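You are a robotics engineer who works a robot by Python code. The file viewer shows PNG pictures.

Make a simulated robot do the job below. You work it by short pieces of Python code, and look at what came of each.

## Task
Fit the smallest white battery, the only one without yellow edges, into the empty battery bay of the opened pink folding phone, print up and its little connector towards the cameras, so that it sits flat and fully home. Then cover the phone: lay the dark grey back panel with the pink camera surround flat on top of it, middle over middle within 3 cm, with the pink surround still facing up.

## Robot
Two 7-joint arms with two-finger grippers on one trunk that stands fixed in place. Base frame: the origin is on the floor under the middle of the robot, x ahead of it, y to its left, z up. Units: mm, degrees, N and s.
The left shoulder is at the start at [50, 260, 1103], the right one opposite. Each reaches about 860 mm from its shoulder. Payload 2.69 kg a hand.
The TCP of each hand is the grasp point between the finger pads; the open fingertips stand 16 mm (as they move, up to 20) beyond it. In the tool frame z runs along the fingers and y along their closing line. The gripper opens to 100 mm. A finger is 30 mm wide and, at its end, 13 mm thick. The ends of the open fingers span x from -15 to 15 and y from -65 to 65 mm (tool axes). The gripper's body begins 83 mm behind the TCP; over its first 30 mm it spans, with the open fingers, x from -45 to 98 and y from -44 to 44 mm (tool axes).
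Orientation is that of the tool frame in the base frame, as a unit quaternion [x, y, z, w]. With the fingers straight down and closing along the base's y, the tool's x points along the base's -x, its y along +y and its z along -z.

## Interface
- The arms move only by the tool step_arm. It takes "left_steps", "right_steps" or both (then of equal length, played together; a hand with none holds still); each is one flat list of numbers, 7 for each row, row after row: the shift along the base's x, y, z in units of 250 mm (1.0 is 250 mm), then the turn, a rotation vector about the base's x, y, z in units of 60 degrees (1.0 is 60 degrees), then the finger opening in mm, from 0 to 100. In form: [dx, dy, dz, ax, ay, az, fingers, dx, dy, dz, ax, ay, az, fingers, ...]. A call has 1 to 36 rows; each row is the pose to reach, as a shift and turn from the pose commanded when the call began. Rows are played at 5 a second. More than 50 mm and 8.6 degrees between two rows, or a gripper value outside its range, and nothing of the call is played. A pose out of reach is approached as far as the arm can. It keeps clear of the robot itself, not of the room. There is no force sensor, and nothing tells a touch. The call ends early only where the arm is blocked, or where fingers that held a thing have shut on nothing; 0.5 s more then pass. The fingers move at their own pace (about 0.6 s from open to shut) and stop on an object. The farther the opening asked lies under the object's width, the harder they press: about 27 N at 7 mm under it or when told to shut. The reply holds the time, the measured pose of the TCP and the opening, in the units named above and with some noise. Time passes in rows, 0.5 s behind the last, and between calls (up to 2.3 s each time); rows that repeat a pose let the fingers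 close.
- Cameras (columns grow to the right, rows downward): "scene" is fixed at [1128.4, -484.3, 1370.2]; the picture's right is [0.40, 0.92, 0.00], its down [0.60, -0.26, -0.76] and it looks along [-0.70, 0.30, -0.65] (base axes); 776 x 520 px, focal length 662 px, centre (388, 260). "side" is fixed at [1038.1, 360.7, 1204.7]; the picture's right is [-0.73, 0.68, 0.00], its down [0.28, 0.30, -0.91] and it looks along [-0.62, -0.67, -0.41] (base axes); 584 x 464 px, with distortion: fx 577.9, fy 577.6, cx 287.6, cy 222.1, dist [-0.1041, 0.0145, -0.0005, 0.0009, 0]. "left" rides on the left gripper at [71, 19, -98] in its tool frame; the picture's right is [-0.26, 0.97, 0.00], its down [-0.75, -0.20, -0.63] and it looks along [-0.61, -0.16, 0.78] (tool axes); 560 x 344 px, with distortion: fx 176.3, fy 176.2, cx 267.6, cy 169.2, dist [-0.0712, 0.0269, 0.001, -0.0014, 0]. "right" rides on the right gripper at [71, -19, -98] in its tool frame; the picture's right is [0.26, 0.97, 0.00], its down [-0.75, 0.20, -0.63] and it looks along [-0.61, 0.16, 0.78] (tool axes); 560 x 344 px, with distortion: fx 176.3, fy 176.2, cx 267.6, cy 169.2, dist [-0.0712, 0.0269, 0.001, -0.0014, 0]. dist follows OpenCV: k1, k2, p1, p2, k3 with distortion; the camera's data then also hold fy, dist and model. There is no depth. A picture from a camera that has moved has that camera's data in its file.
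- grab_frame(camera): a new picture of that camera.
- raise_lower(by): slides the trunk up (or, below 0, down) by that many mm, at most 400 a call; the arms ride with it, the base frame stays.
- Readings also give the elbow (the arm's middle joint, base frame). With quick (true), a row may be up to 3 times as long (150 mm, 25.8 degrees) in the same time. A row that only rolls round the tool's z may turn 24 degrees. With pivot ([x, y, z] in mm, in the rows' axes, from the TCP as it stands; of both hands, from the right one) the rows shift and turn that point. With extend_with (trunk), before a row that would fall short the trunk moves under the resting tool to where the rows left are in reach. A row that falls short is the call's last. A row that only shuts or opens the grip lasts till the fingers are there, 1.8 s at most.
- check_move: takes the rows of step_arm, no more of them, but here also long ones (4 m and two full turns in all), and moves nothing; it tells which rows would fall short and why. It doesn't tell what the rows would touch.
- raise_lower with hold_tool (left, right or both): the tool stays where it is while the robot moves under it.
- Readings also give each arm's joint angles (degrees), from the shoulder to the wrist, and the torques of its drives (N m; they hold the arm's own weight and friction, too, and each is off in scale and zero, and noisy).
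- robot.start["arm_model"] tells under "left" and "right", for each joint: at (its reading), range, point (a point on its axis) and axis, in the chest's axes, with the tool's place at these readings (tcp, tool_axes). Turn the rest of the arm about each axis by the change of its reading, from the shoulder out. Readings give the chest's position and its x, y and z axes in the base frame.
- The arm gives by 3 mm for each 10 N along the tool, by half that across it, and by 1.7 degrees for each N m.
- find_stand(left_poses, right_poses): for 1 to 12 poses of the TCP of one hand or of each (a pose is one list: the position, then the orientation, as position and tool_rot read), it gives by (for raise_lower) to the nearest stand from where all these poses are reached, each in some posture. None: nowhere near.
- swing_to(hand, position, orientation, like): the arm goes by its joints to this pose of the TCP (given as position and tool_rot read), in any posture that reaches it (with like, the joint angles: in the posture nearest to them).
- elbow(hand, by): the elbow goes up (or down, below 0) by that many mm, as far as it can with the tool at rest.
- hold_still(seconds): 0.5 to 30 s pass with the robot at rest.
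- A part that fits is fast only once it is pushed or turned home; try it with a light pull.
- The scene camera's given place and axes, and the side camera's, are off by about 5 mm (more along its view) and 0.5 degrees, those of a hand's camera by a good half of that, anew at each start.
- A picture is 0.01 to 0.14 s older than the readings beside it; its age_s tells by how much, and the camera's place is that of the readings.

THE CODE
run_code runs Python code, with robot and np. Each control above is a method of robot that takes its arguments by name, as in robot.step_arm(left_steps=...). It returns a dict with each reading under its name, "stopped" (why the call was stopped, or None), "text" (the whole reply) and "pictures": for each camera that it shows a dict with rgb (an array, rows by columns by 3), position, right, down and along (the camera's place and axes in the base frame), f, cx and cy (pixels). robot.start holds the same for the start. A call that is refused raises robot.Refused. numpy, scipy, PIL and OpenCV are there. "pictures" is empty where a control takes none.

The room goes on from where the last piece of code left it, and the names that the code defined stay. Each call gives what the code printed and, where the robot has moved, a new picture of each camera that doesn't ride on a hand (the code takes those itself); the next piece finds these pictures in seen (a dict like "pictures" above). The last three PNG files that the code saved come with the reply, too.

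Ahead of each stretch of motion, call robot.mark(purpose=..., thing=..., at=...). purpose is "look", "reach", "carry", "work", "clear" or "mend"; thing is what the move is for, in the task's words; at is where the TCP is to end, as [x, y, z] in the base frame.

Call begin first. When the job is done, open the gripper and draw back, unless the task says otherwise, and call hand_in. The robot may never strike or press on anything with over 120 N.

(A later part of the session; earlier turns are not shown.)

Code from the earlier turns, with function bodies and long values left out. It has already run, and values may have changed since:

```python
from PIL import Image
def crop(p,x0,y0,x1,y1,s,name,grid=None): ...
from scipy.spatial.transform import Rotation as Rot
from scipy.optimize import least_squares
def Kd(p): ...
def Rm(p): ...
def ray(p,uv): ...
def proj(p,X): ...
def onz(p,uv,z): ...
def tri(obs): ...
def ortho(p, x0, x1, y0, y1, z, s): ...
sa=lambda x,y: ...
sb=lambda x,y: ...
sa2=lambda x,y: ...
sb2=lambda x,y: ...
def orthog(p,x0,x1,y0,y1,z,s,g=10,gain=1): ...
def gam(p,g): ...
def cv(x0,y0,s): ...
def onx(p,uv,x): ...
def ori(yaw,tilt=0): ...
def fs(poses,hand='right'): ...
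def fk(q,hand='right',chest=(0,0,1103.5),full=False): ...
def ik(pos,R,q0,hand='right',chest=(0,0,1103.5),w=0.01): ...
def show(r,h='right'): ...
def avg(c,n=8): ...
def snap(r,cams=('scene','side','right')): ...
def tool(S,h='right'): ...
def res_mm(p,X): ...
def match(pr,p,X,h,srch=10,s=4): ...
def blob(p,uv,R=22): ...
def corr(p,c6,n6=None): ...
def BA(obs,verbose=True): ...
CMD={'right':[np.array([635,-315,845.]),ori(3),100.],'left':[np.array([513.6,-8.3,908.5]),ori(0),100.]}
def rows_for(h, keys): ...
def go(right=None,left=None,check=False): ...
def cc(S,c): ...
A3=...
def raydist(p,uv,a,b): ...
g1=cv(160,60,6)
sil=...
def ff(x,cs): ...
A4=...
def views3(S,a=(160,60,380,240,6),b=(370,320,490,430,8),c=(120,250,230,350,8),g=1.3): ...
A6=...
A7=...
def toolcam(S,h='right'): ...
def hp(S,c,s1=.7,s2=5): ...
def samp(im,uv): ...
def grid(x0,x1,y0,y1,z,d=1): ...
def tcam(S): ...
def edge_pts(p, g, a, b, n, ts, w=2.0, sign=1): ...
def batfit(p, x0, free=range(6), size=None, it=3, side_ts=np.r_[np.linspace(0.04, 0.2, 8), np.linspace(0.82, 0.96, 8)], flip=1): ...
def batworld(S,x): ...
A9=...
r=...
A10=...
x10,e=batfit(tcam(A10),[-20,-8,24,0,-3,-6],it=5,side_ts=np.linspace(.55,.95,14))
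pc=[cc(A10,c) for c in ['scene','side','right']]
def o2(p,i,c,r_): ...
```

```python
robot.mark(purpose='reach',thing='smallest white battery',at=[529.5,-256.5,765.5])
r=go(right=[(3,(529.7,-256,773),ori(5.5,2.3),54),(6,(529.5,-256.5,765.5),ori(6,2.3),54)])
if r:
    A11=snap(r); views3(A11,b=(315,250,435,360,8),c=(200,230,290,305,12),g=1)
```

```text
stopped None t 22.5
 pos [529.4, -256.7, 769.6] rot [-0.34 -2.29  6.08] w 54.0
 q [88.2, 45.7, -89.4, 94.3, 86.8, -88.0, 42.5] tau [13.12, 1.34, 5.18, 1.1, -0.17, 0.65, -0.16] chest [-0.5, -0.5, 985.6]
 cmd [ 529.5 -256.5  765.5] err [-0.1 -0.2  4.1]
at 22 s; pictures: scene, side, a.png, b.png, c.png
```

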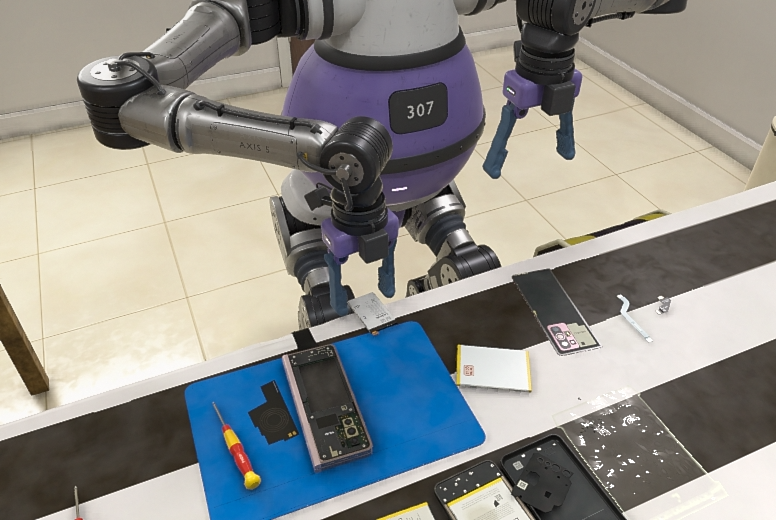

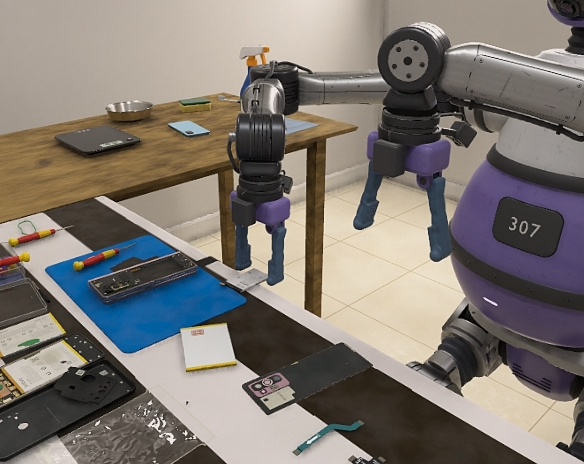

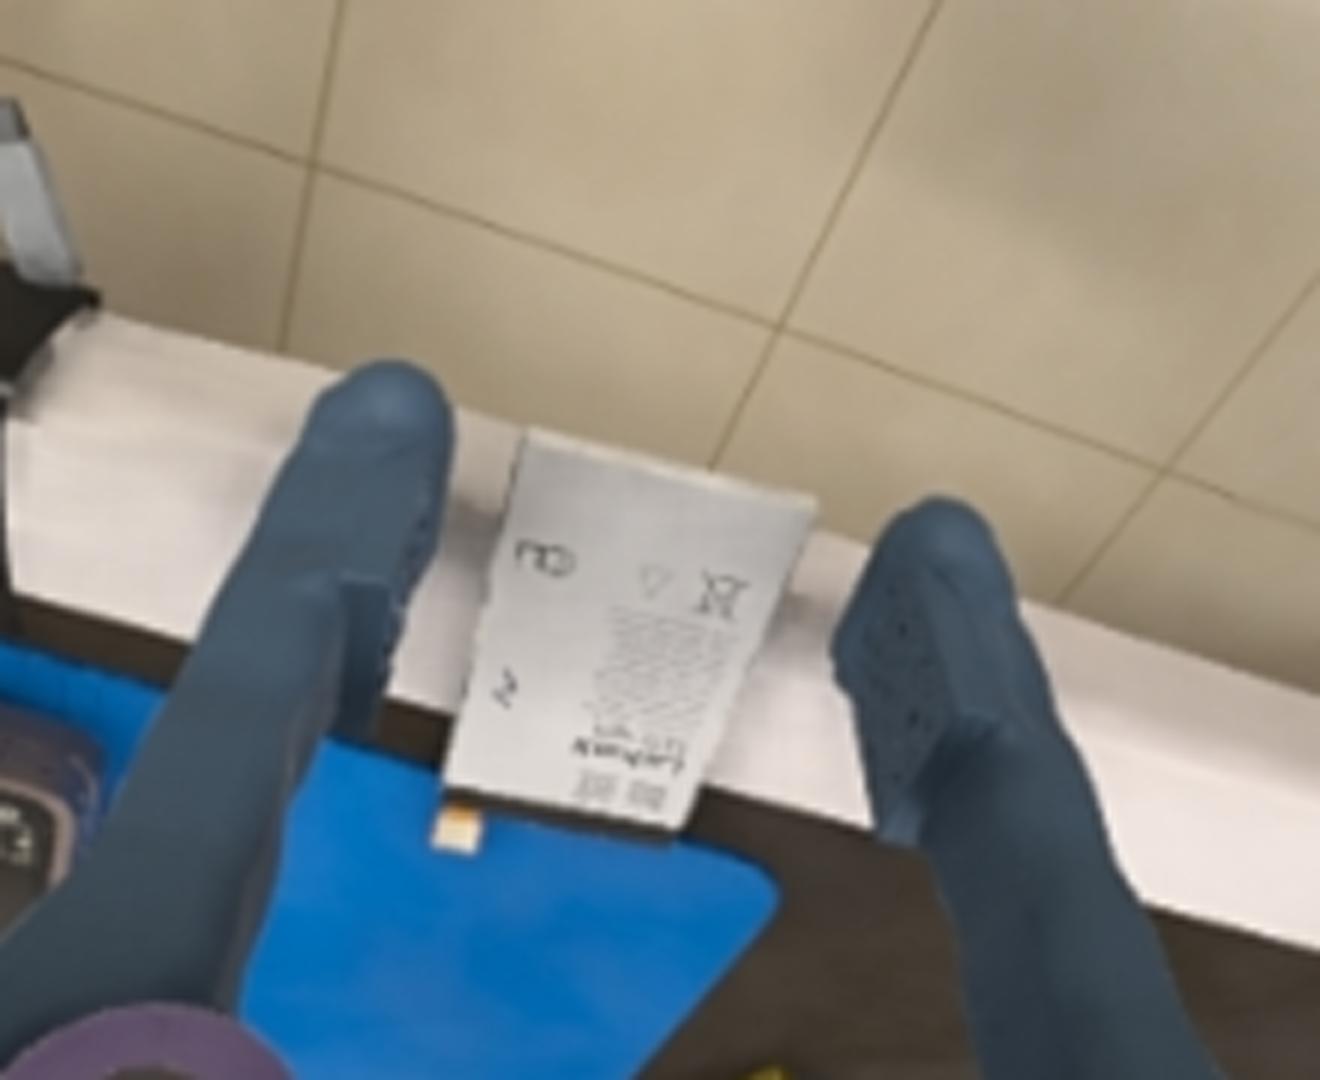

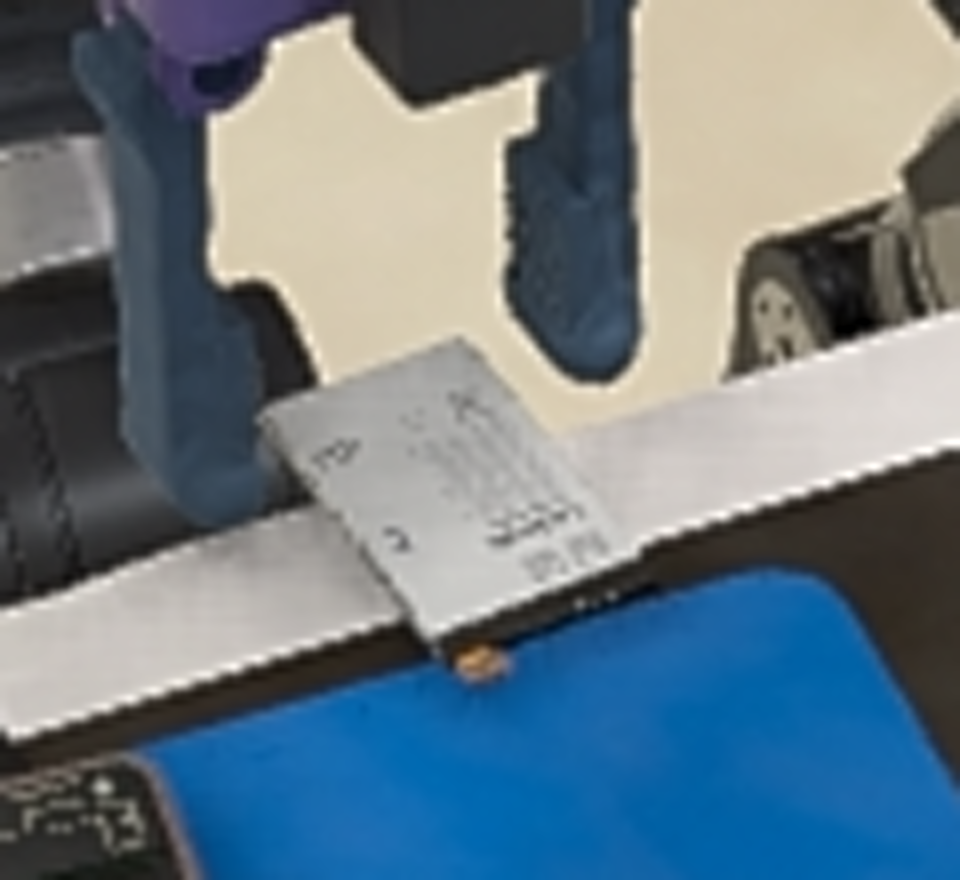

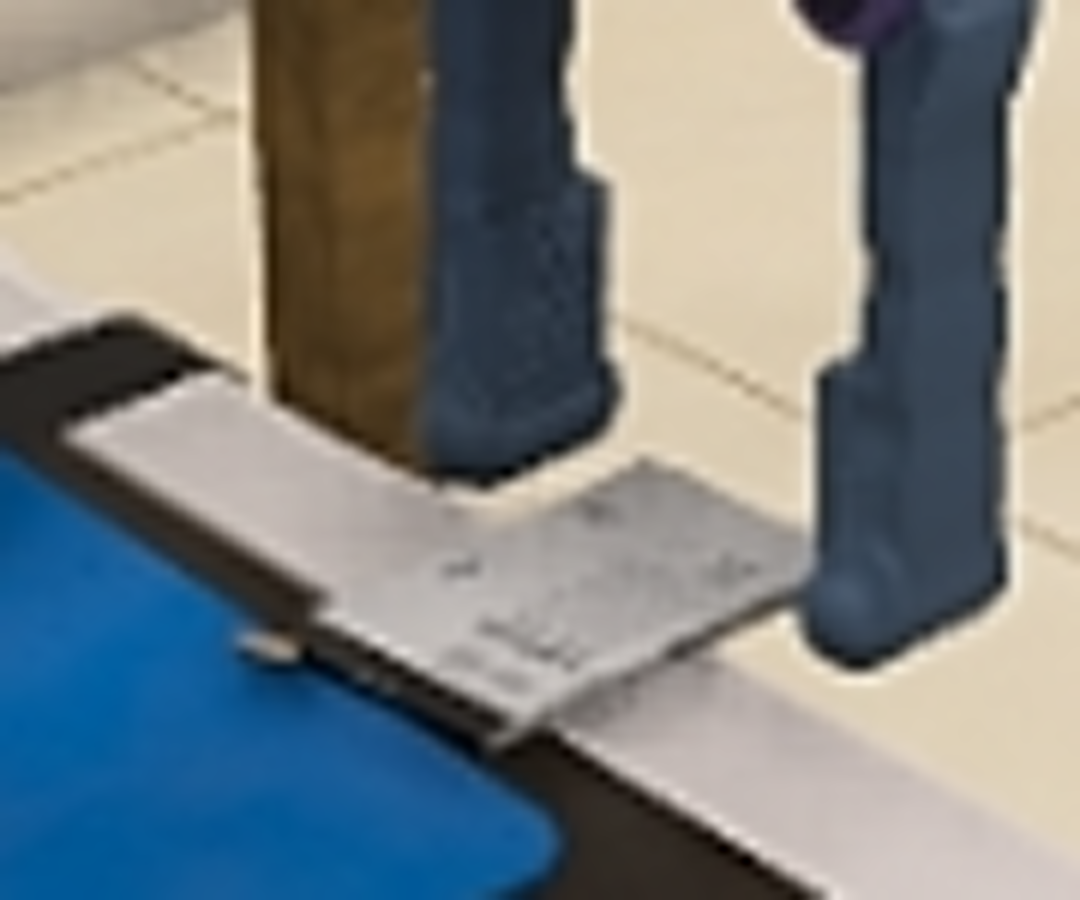

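```python
xref,_=batfit(tcam(A6),[-3,0,20,0,0,0],free=[0,1,2,5])
BP=np.vstack([grid(-23,34.5,-16.5,16.5,0,.6)])
def Tb(x,P): return Rot.from_rotvec(np.radians(x[3:])).apply(P*[-1,1,1])+x[:3]
def hp1(S,c='right'): return hp(S,c,.8,3)[...,:1]
bref=np.mean([samp(hp1(S),proj(tcam(S),Tb(batfit(tcam(S),[-3,0,z,0,0,0],free=[0,1,2,5])[0],BP))) for S,z in [(A6,19),(A4,19),(A3,24)]],0)
def bat_tex(S,x0,free=range(6)):
    im=hp1(S); p=tcam(S); x=np.array(x0,float); free=list(free); best=None
    def f(y):
        z=x.copy(); z[free]=y; return (samp(im,proj(p,Tb(z,BP)))-bref).ravel()
    for dx in (-2,0,2):
      for dz in (-2,0,2):
        z=x.copy(); z[0]+=dx; z[2]+=dz
        s=least_squares(f,z[free],loss='soft_l1',f_scale=.03,diff_step=1e-3)
        if best is None or s.cost<best.cost: best=s
    x[free]=best.x; return x,np.std(best.fun)/np.std(bref)
print(*bat_tex(A7,[-1.3,-.7,18.3,.1,.1,-.6])); print(*bat_tex(A9,[-8,-.4,20,.1,-2.5,-.4])); print(*bat_tex(A11,[-22,-.5,19,.1,.1,-.4])); print(*bat_tex(A11,[-22,-.5,19,0,0,-.4],free=[0,1,2,5]))
```

```text
[-1.86 -0.36 19.32  0.5  -0.88 -0.31] 0.24367842
[-7.56 -0.36 19.45  0.63 -2.33 -0.03] 0.30073345
[-16.78  -1.79  13.93  -0.3    1.26  -0.22] 0.3211167
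[-18.26  -1.46  15.98   0.     0.     0.07] 0.32898536
at 22 s; pictures: none, as the robot has not moved
```

```python
def ff2(x,r_,hg):
    out=[]
    for c,sy,g,pts in sil:
        if c!='right': continue
        a=np.array([x[0]-x[3],x[1]+sy*hg,x[2]]); b=np.array([x[0]+x[3],x[1]+sy*hg,x[2]])
        out+=[raydist(tcam(A3),g(*q),a,b)-x[4] for q in pts]
    return out
for rr in (7.5,8.3):
    s=least_squares(ff2,[0,0,12.5,7.5,7.5],args=(rr,53.1/2+rr)); print(rr,s.x,np.std(s.fun))
h2=cv(315,250,8); h3=cv(200,230,12)
sil11=[('scene',-1,h2,[(215,528),(255,510),(268,480),(170,505),(125,440)]),('scene',1,h2,[(595,384),(625,370),(638,340),(555,368),(530,340),(505,290)]),('side',-1,h3,[(480,487),(430,470),(418,440),(550,460),(600,432),(620,390)]),('side',1,h3,[(855,670),(815,650),(800,615),(930,637),(990,603),(1008,570)])]
t,R=tool(A11)
def ff3(x):
    out=[]
    for c,sy,g,pts in sil11:
        a=t+R.apply([x[0]-x[4],x[1]+sy*x[3],x[2]]); b=t+R.apply([x[0]+x[4],x[1]+sy*x[3],x[2]])
        out+=[raydist(cc(A11,c),g(*q),a,b)-x[5] for q in pts]
    return out
s=least_squares(ff3,[0,0,15,34.5,7.5,7.5]); print(s.x,np.std(s.fun),t+R.apply(s.x[:3]))
print(tri([(cc(A11,'scene'),h2(258,415)),(cc(A11,'side'),h3(648,455))]))
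q=tcam(A11)
for z in (14,16,18): print(z,onz(q,np.array([g1(527,440),g1(815,508),g1(445,787),g1(685,830)]),z).round(1).tolist())
```

```text
7.5 [ 4.87 -0.9  11.49  6.15  8.44] 0.23658439168442202
8.3 [ 3.26 -0.44 14.08  6.29  8.64] 0.24214290896335872
[ 2.06 -0.19 15.14 35.37  7.75  8.18] 0.35595889960371896 [ 527.98 -257.17  754.39]
(array([ 521.27, -277.74,  748.84]), [array([-0.1, -0.4]), array([-0.2,  0.3])])
14 [[12.8, -19.4, 14.0], [13.1, 16.7, 14.0], [-48.5, -20.3, 14.0], [-48.0, 18.0, 14.0]]
16 [[11.7, -19.4, 16.0], [12.0, 17.4, 16.0], [-50.7, -20.3, 16.0], [-50.1, 18.6, 16.0]]
18 [[10.6, -19.4, 18.0], [11.0, 18.0, 18.0], [-52.8, -20.3, 18.0], [-52.3, 19.3, 18.0]]
at 22 s; pictures: none, as the robot has not moved
```

```python
r=go(right=[(2,(525.5,-257.3,767.5),ori(6,2.3),48),(4,(524.7,-257.5,763.7),ori(6,2.3),48)])
if r:
    A12=snap(r); views3(A12,b=(315,250,435,360,8),c=(200,230,290,305,12),g=1); print(*bat_tex(A12,[-24,-.5,11,0,0,.1],free=[0,1,2,5]))
```

```text
stopped None t 23.4
 pos [522.5, -257.3, 764.9] rot [ 0.   -2.41  5.96] w 48.0
 q [87.7, 46.7, -89.3, 95.8, 86.7, -87.5, 43.2] tau [13.76, 2.08, 5.95, 0.94, -0.33, 0.5, -0.02] chest [-0.3, -0.6, 985.5]
 cmd [ 524.7 -257.5  763.7] err [-2.2  0.2  1.2]
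[-24.49  -1.75  12.28   0.     0.    -0.02] 0.34118026
at 23 s; pictures: scene, side, a.png, b.png, c.png
```

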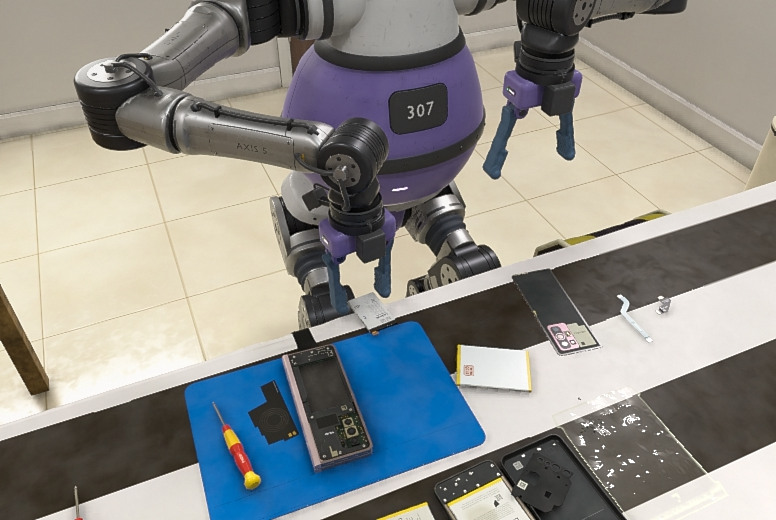

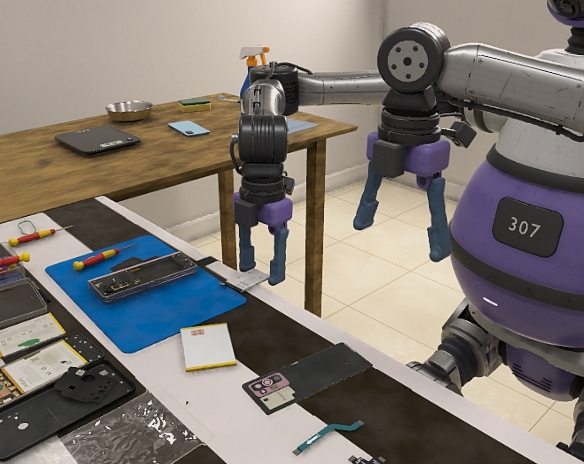

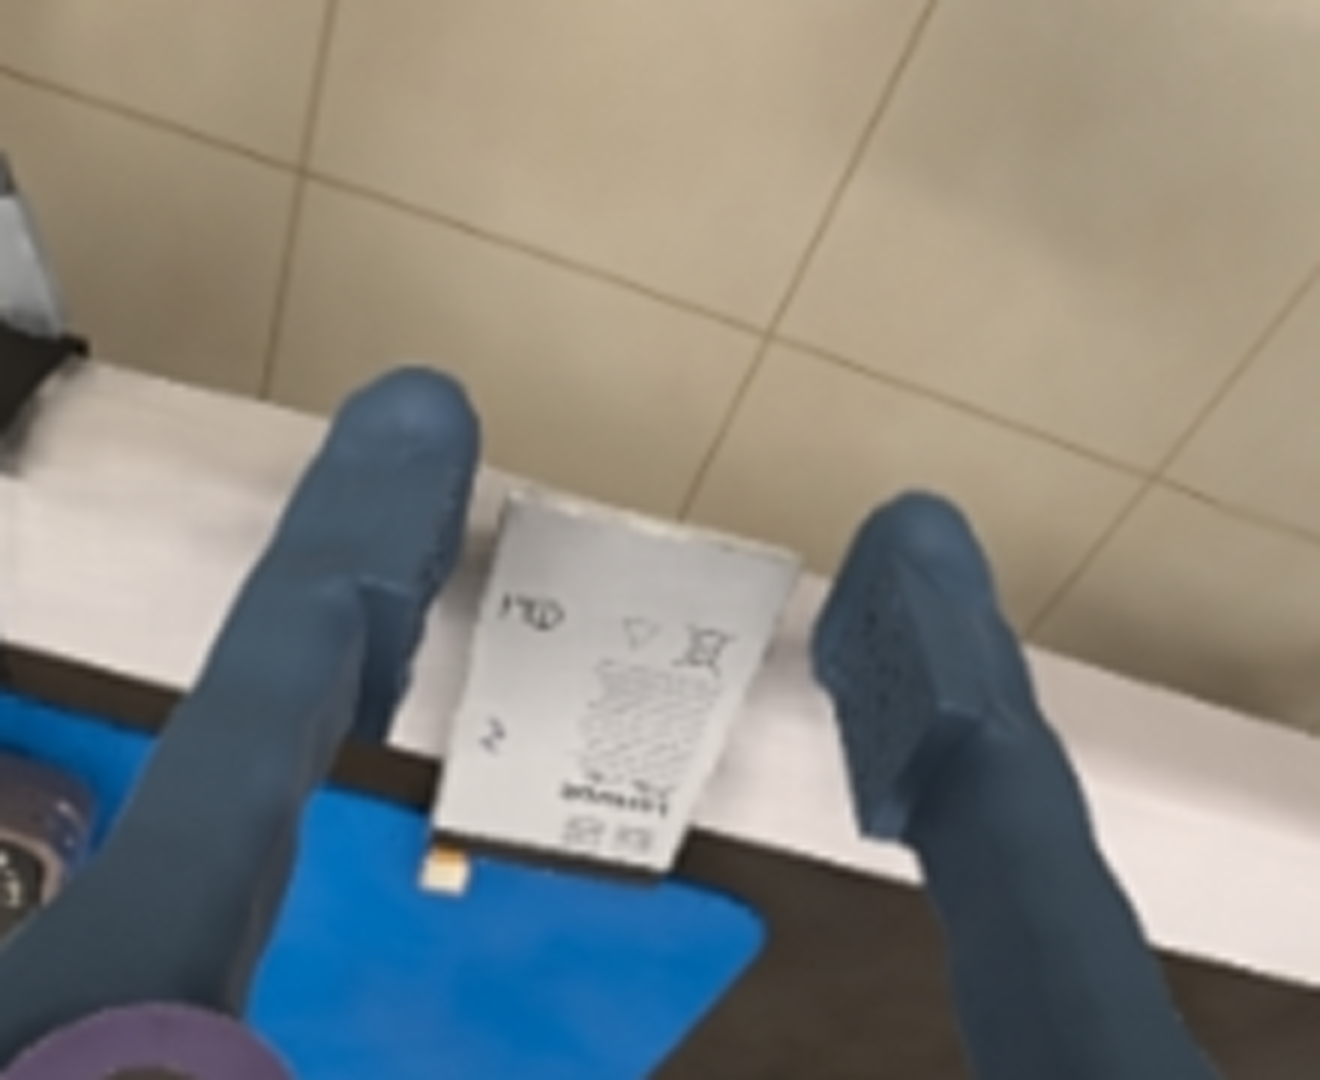

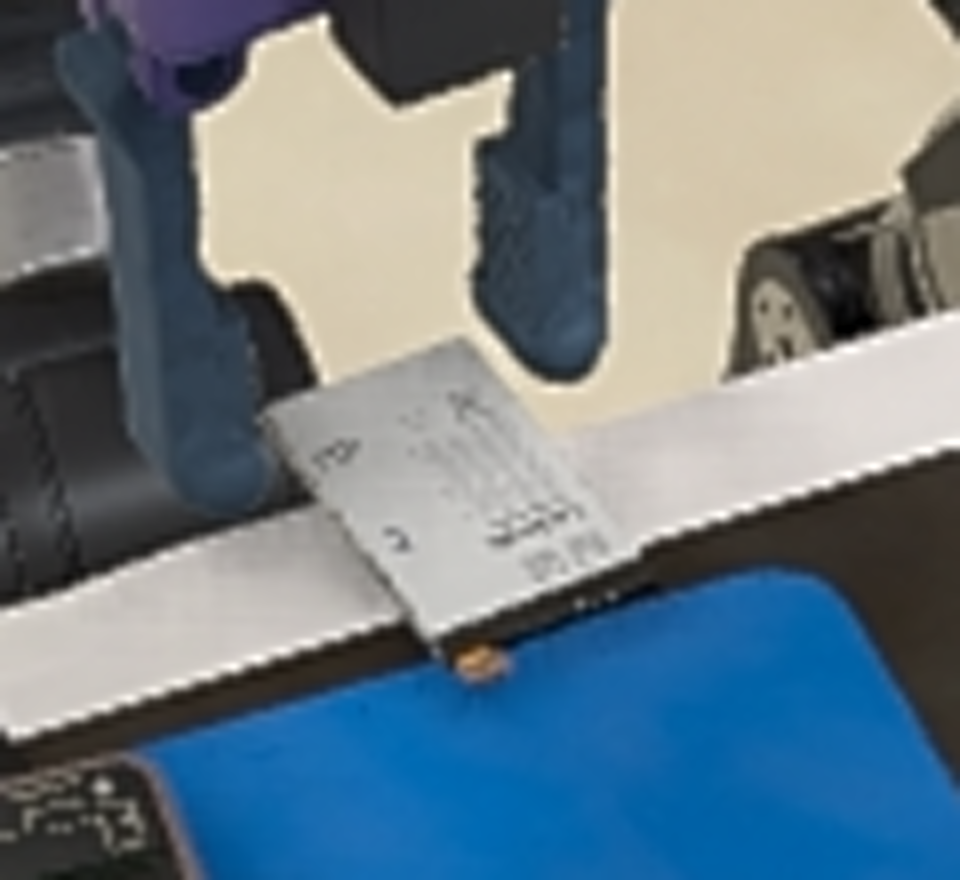

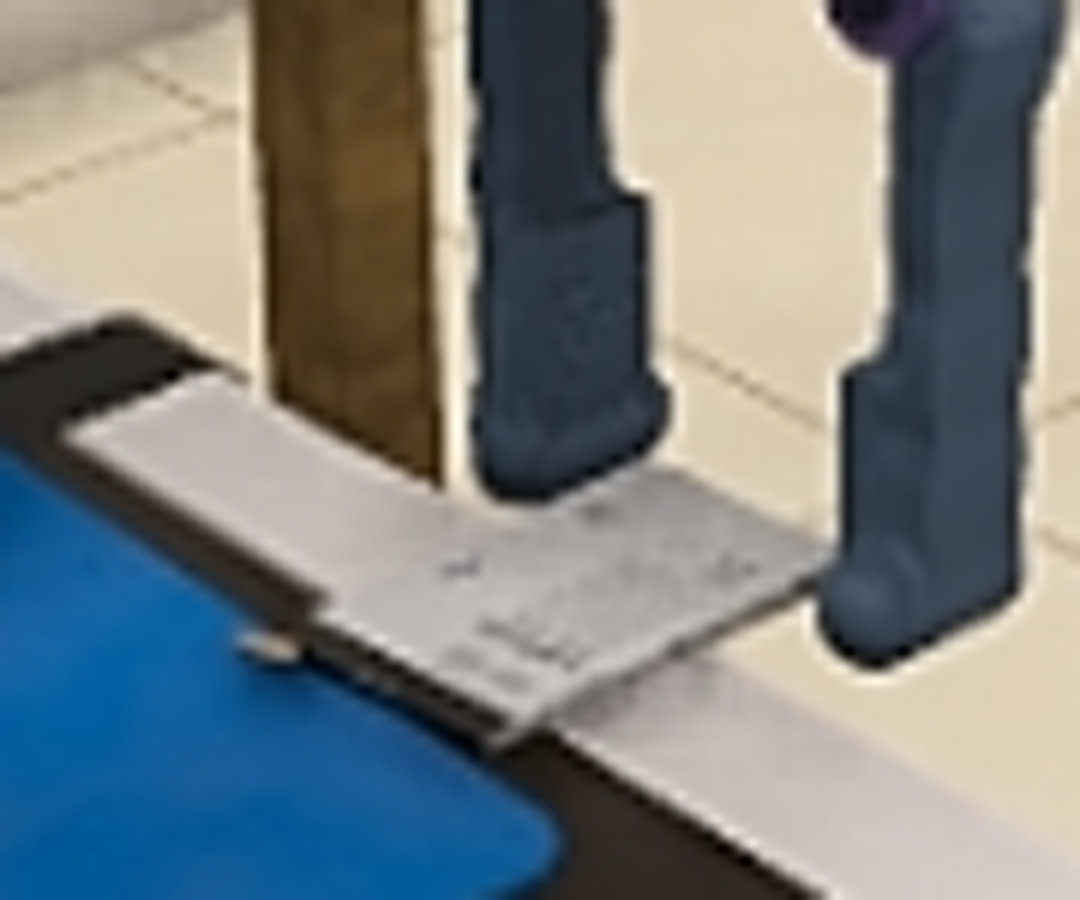

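```python
r=go(right=[(2,(523.8,-258.7,764.2),ori(6,2.3),42),(3,(523.8,-258.7,764.2),ori(6,2.3),33)])
if r:
    A13=snap(r); views3(A13,b=(315,250,435,360,8),c=(200,230,290,305,12),g=1); print(*bat_tex(A13,[-24,-.5,12,0,0,.1],free=[0,1,2,5])); print(*bat_tex(A13,[-24,-.5,12,.1,.1,.1]))
```

```text
stopped None t 24.7
 pos [523.9, -259.0, 763.8] rot [-0.11 -2.41  5.96] w 39.7
 q [87.6, 46.8, -89.4, 95.9, 86.5, -87.4, 43.3] tau [15.83, 1.47, 7.36, 0.59, -0.18, 0.14, 0.01] chest [0.1, -0.7, 985.4]
 cmd [ 523.8 -258.7  764.2] err [ 0.1 -0.3 -0.4]
[-24.77  -0.8    9.39   0.     0.    -0.76] 0.30787852
[-23.95  -1.05   8.41  -0.64   0.55  -1.22] 0.30265176
at 25 s; pictures: scene, side, a.png, b.png, c.png
```

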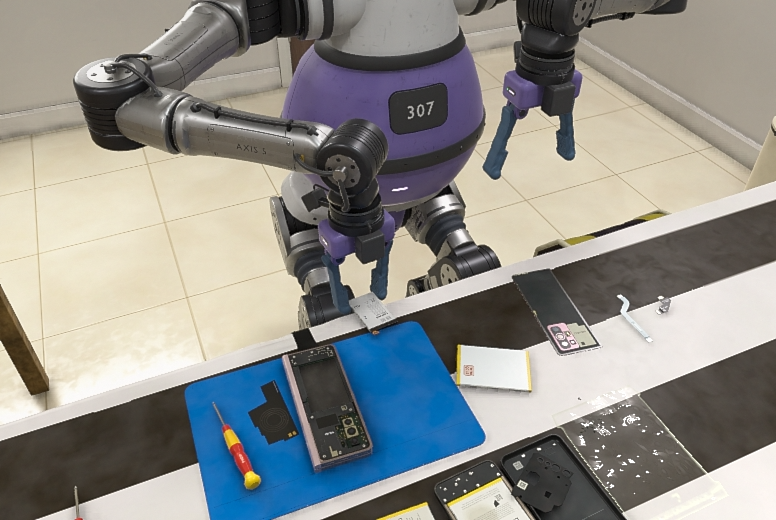

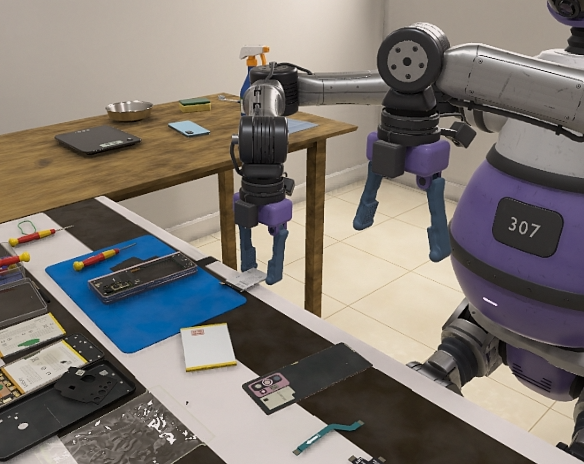

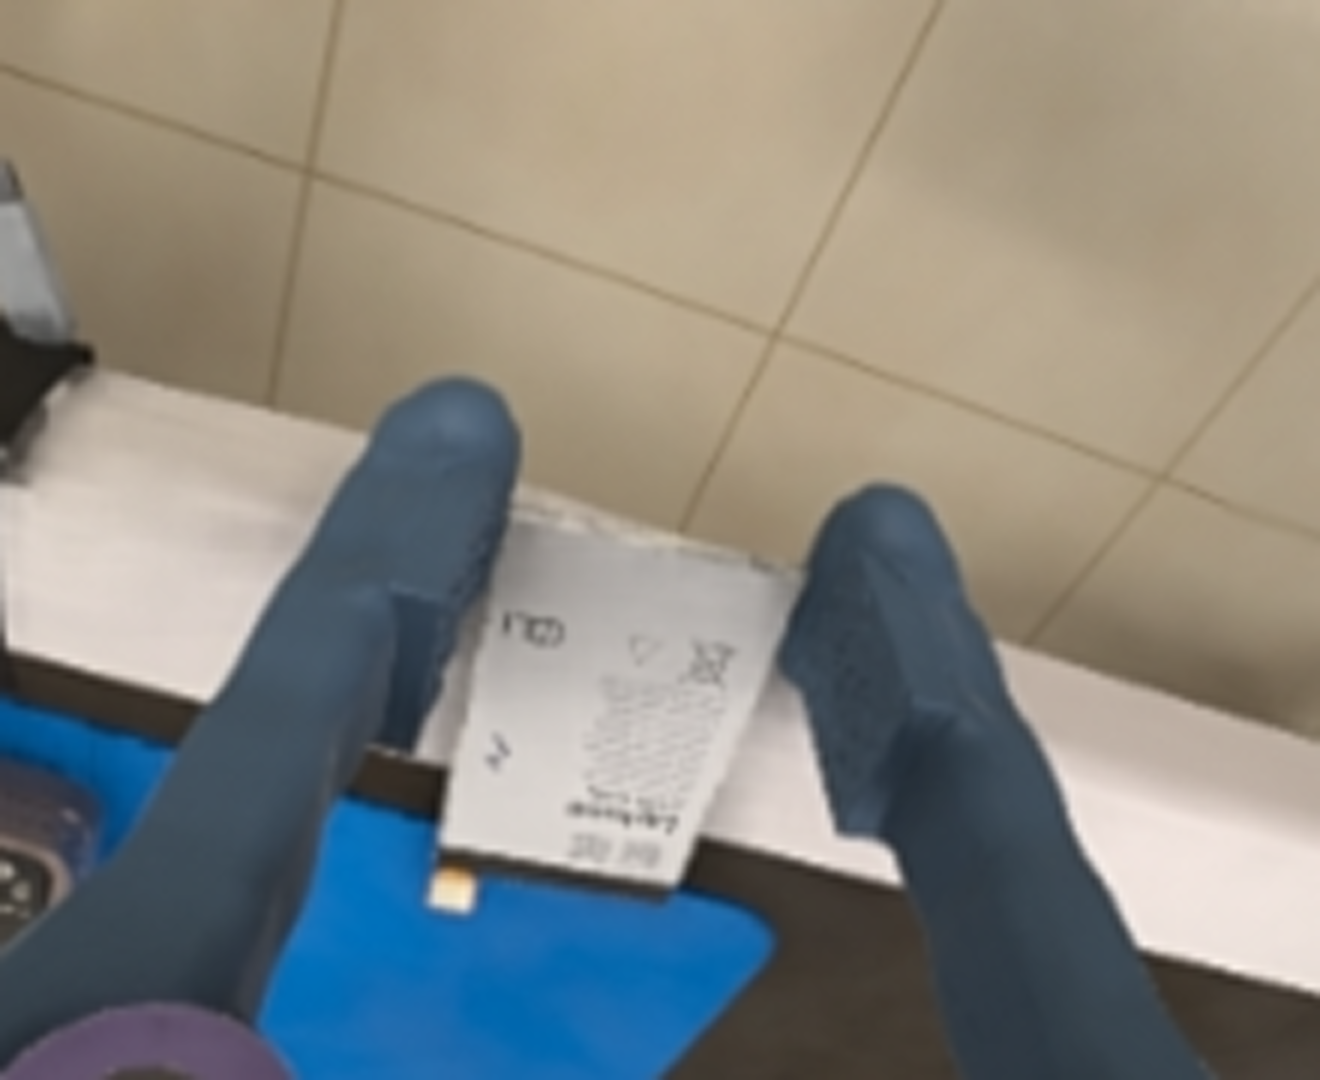

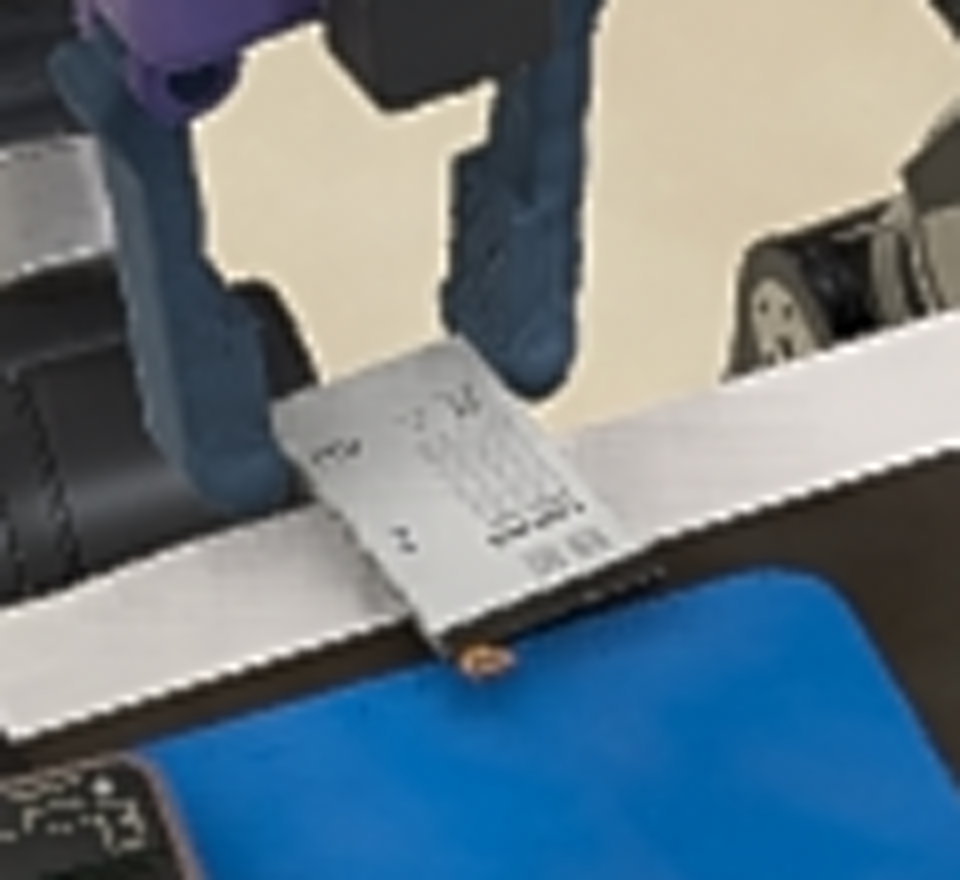

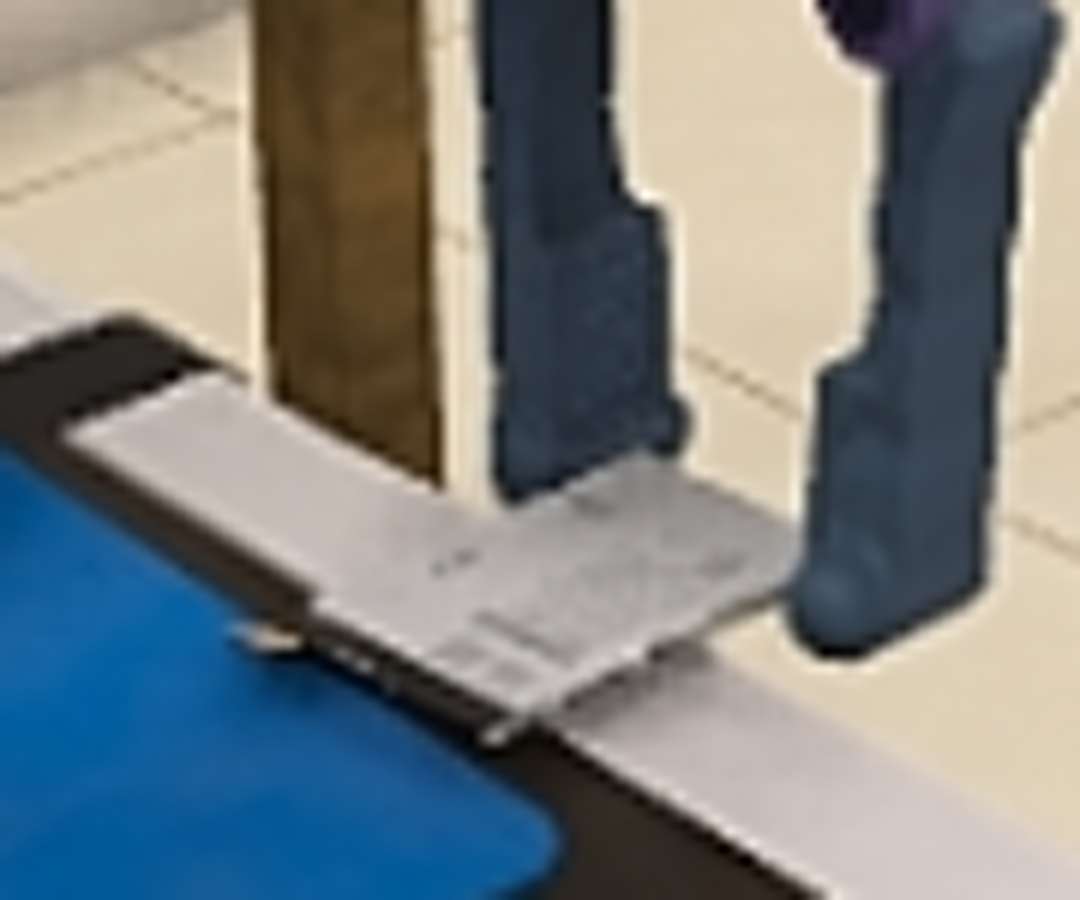

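```python
Ft=np.array([-62.6,.5,16.2]); Rb=ori(-4.8,-11)
hov=np.array([686.1,-357.5,772])-Rb.apply(Ft); print(hov)
robot.mark(purpose='carry',thing='smallest white battery',at=[float(hov[0]),float(hov[1]),float(hov[2]-11)])
r=go(right=[(2,(523.3,-258.7,774),ori(6,2.3),33),(5,(543,-273,800),ori(4,0),33),(10,(612,-342,810),ori(-3.5,-9),33),(14,hov,Rb,33)])
if r:
    A14=snap(r); views3(A14,b=(270,325,390,445,8),c=(110,225,220,305,11),g=1.5); print(*bat_tex(A14,[-24,-.5,10,0,0,.1],free=[0,1,2,5])); print(*batfit(tcam(A14),[-24.7,-.8,9.4,.1,.1,-.7],side_ts=np.linspace(.3,.95,16)))
```

```text
[ 627.9  -353.11  799.85]
stopped stopped in row 9 (right hand): the held thing left the tool; the commanded pose is now the measured one t 26.8
 pos [592.9, -325.5, 808.6] rot [ 0.46  6.65 -1.61] w 33.3
 q [91.7, 38.6, -88.2, 64.8, 93.5, -98.8, 28.2] tau [18.27, 1.53, 6.65, 1.07, -0.15, 0.03, 0.0] chest [0.7, 0.7, 985.0]
 cmd [ 627.9  -353.11  799.85] err [-35.    27.61   8.75]
[ -2.08  -5.47 -16.49   0.     0.     1.64] 1.9331713
[-23.2   -4.02   5.54   7.97   2.79   9.22] 1.2822659229496025
at 27 s; pictures: scene, side, a.png, b.png, c.png
```

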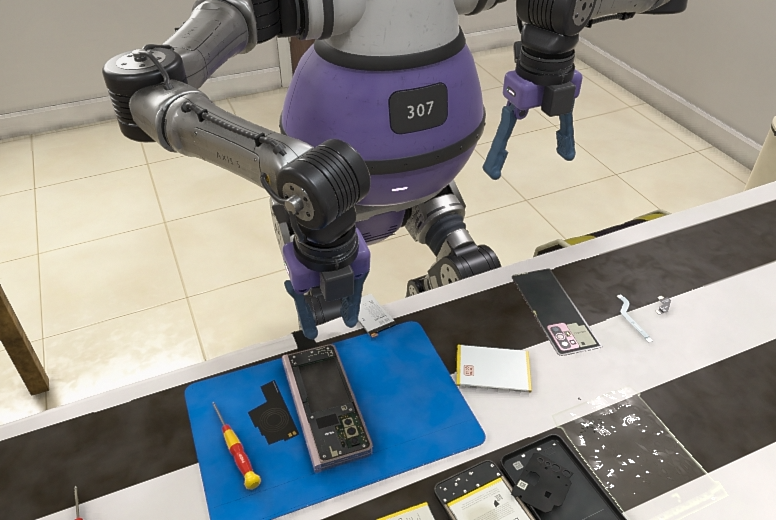

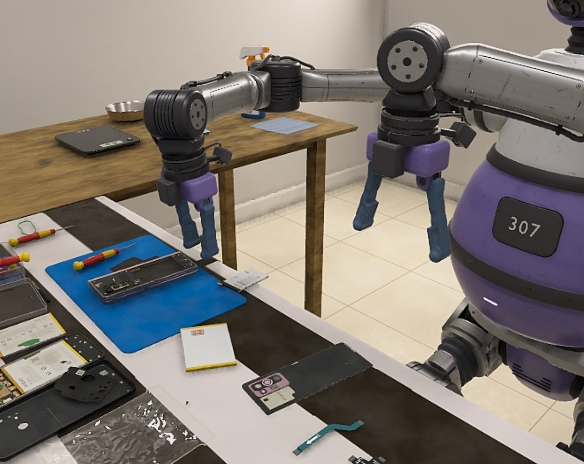

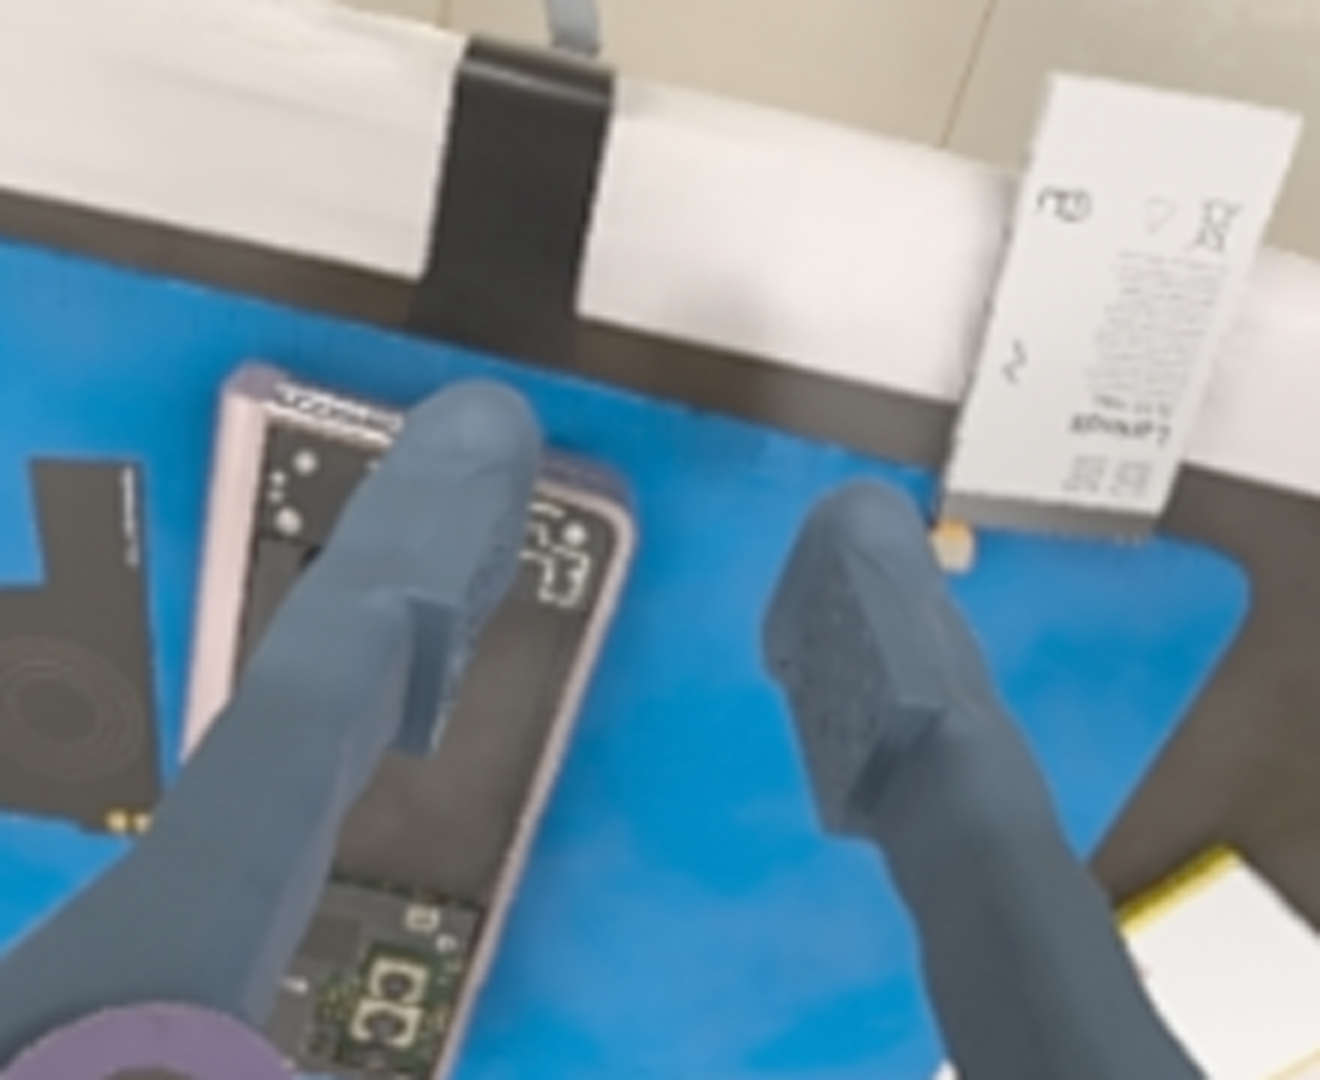

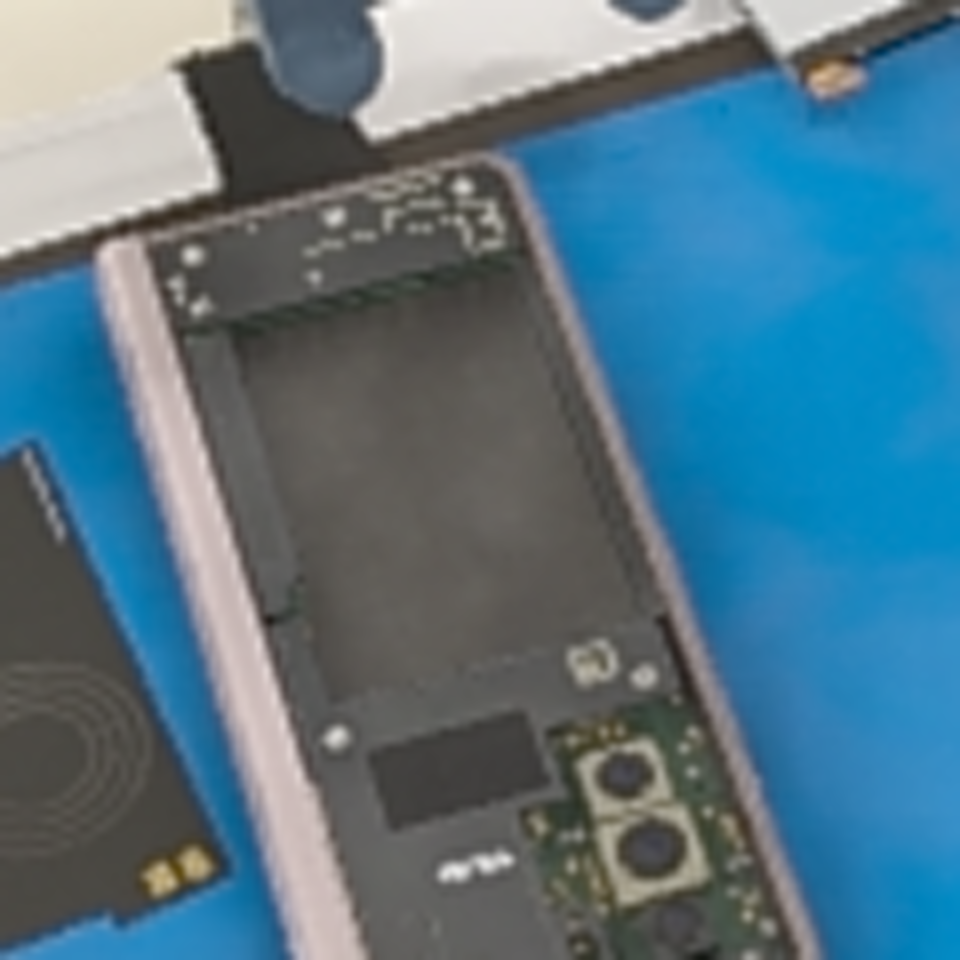

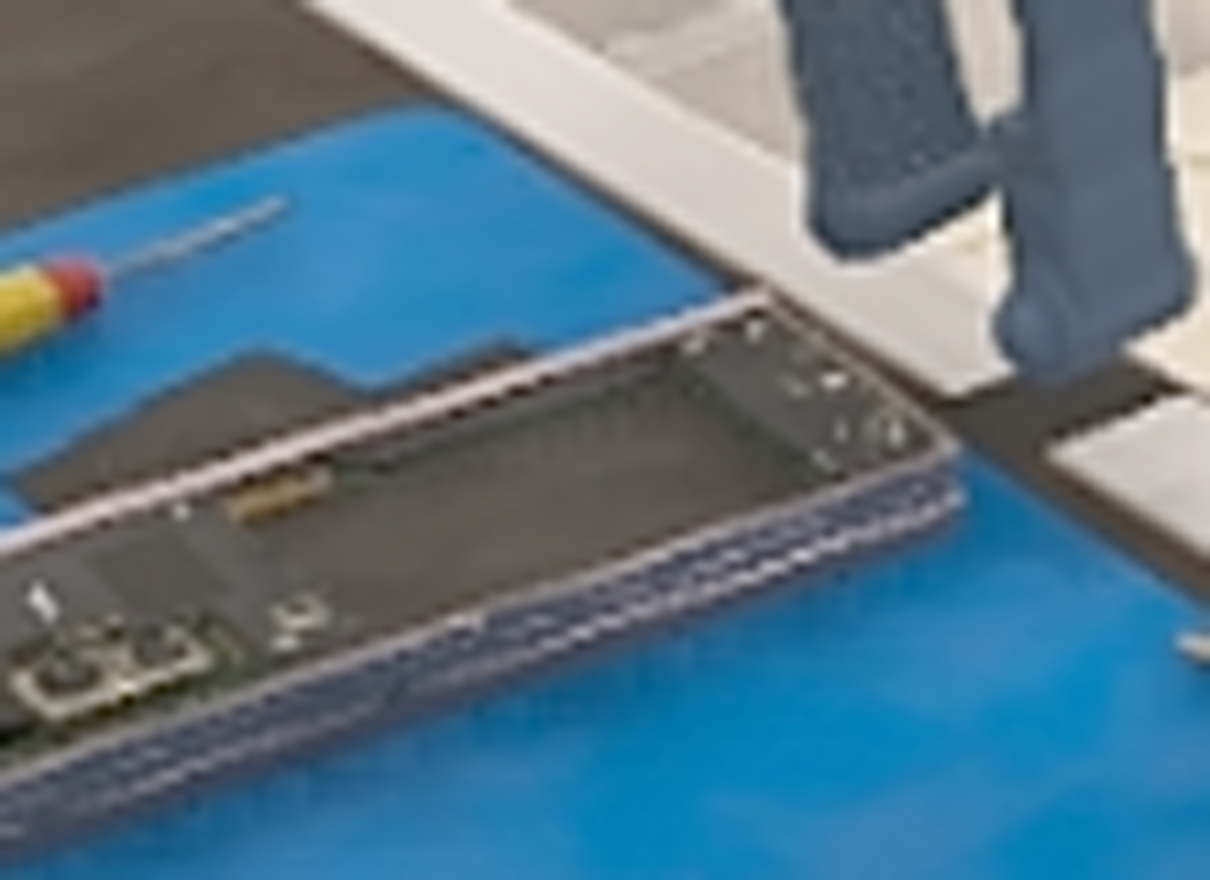

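```python
CMD['right']=[np.array(r['right_position']),Rot.from_quat(r['right_tool_rot']),33.]
Image.fromarray(np.hstack([orthog(cc(A14,c),505,610,-282,-212,751,7) for c in ['scene','side','right']])).save('c.png')
crop(gam(A13['side'],1.8),232,225,292,292,16,'a.png')
crop(gam(A13['right'],1.8),205,112,335,212,10,'b.png')
```

```text
at 27 s; pictures: c.png, a.png, b.png
```

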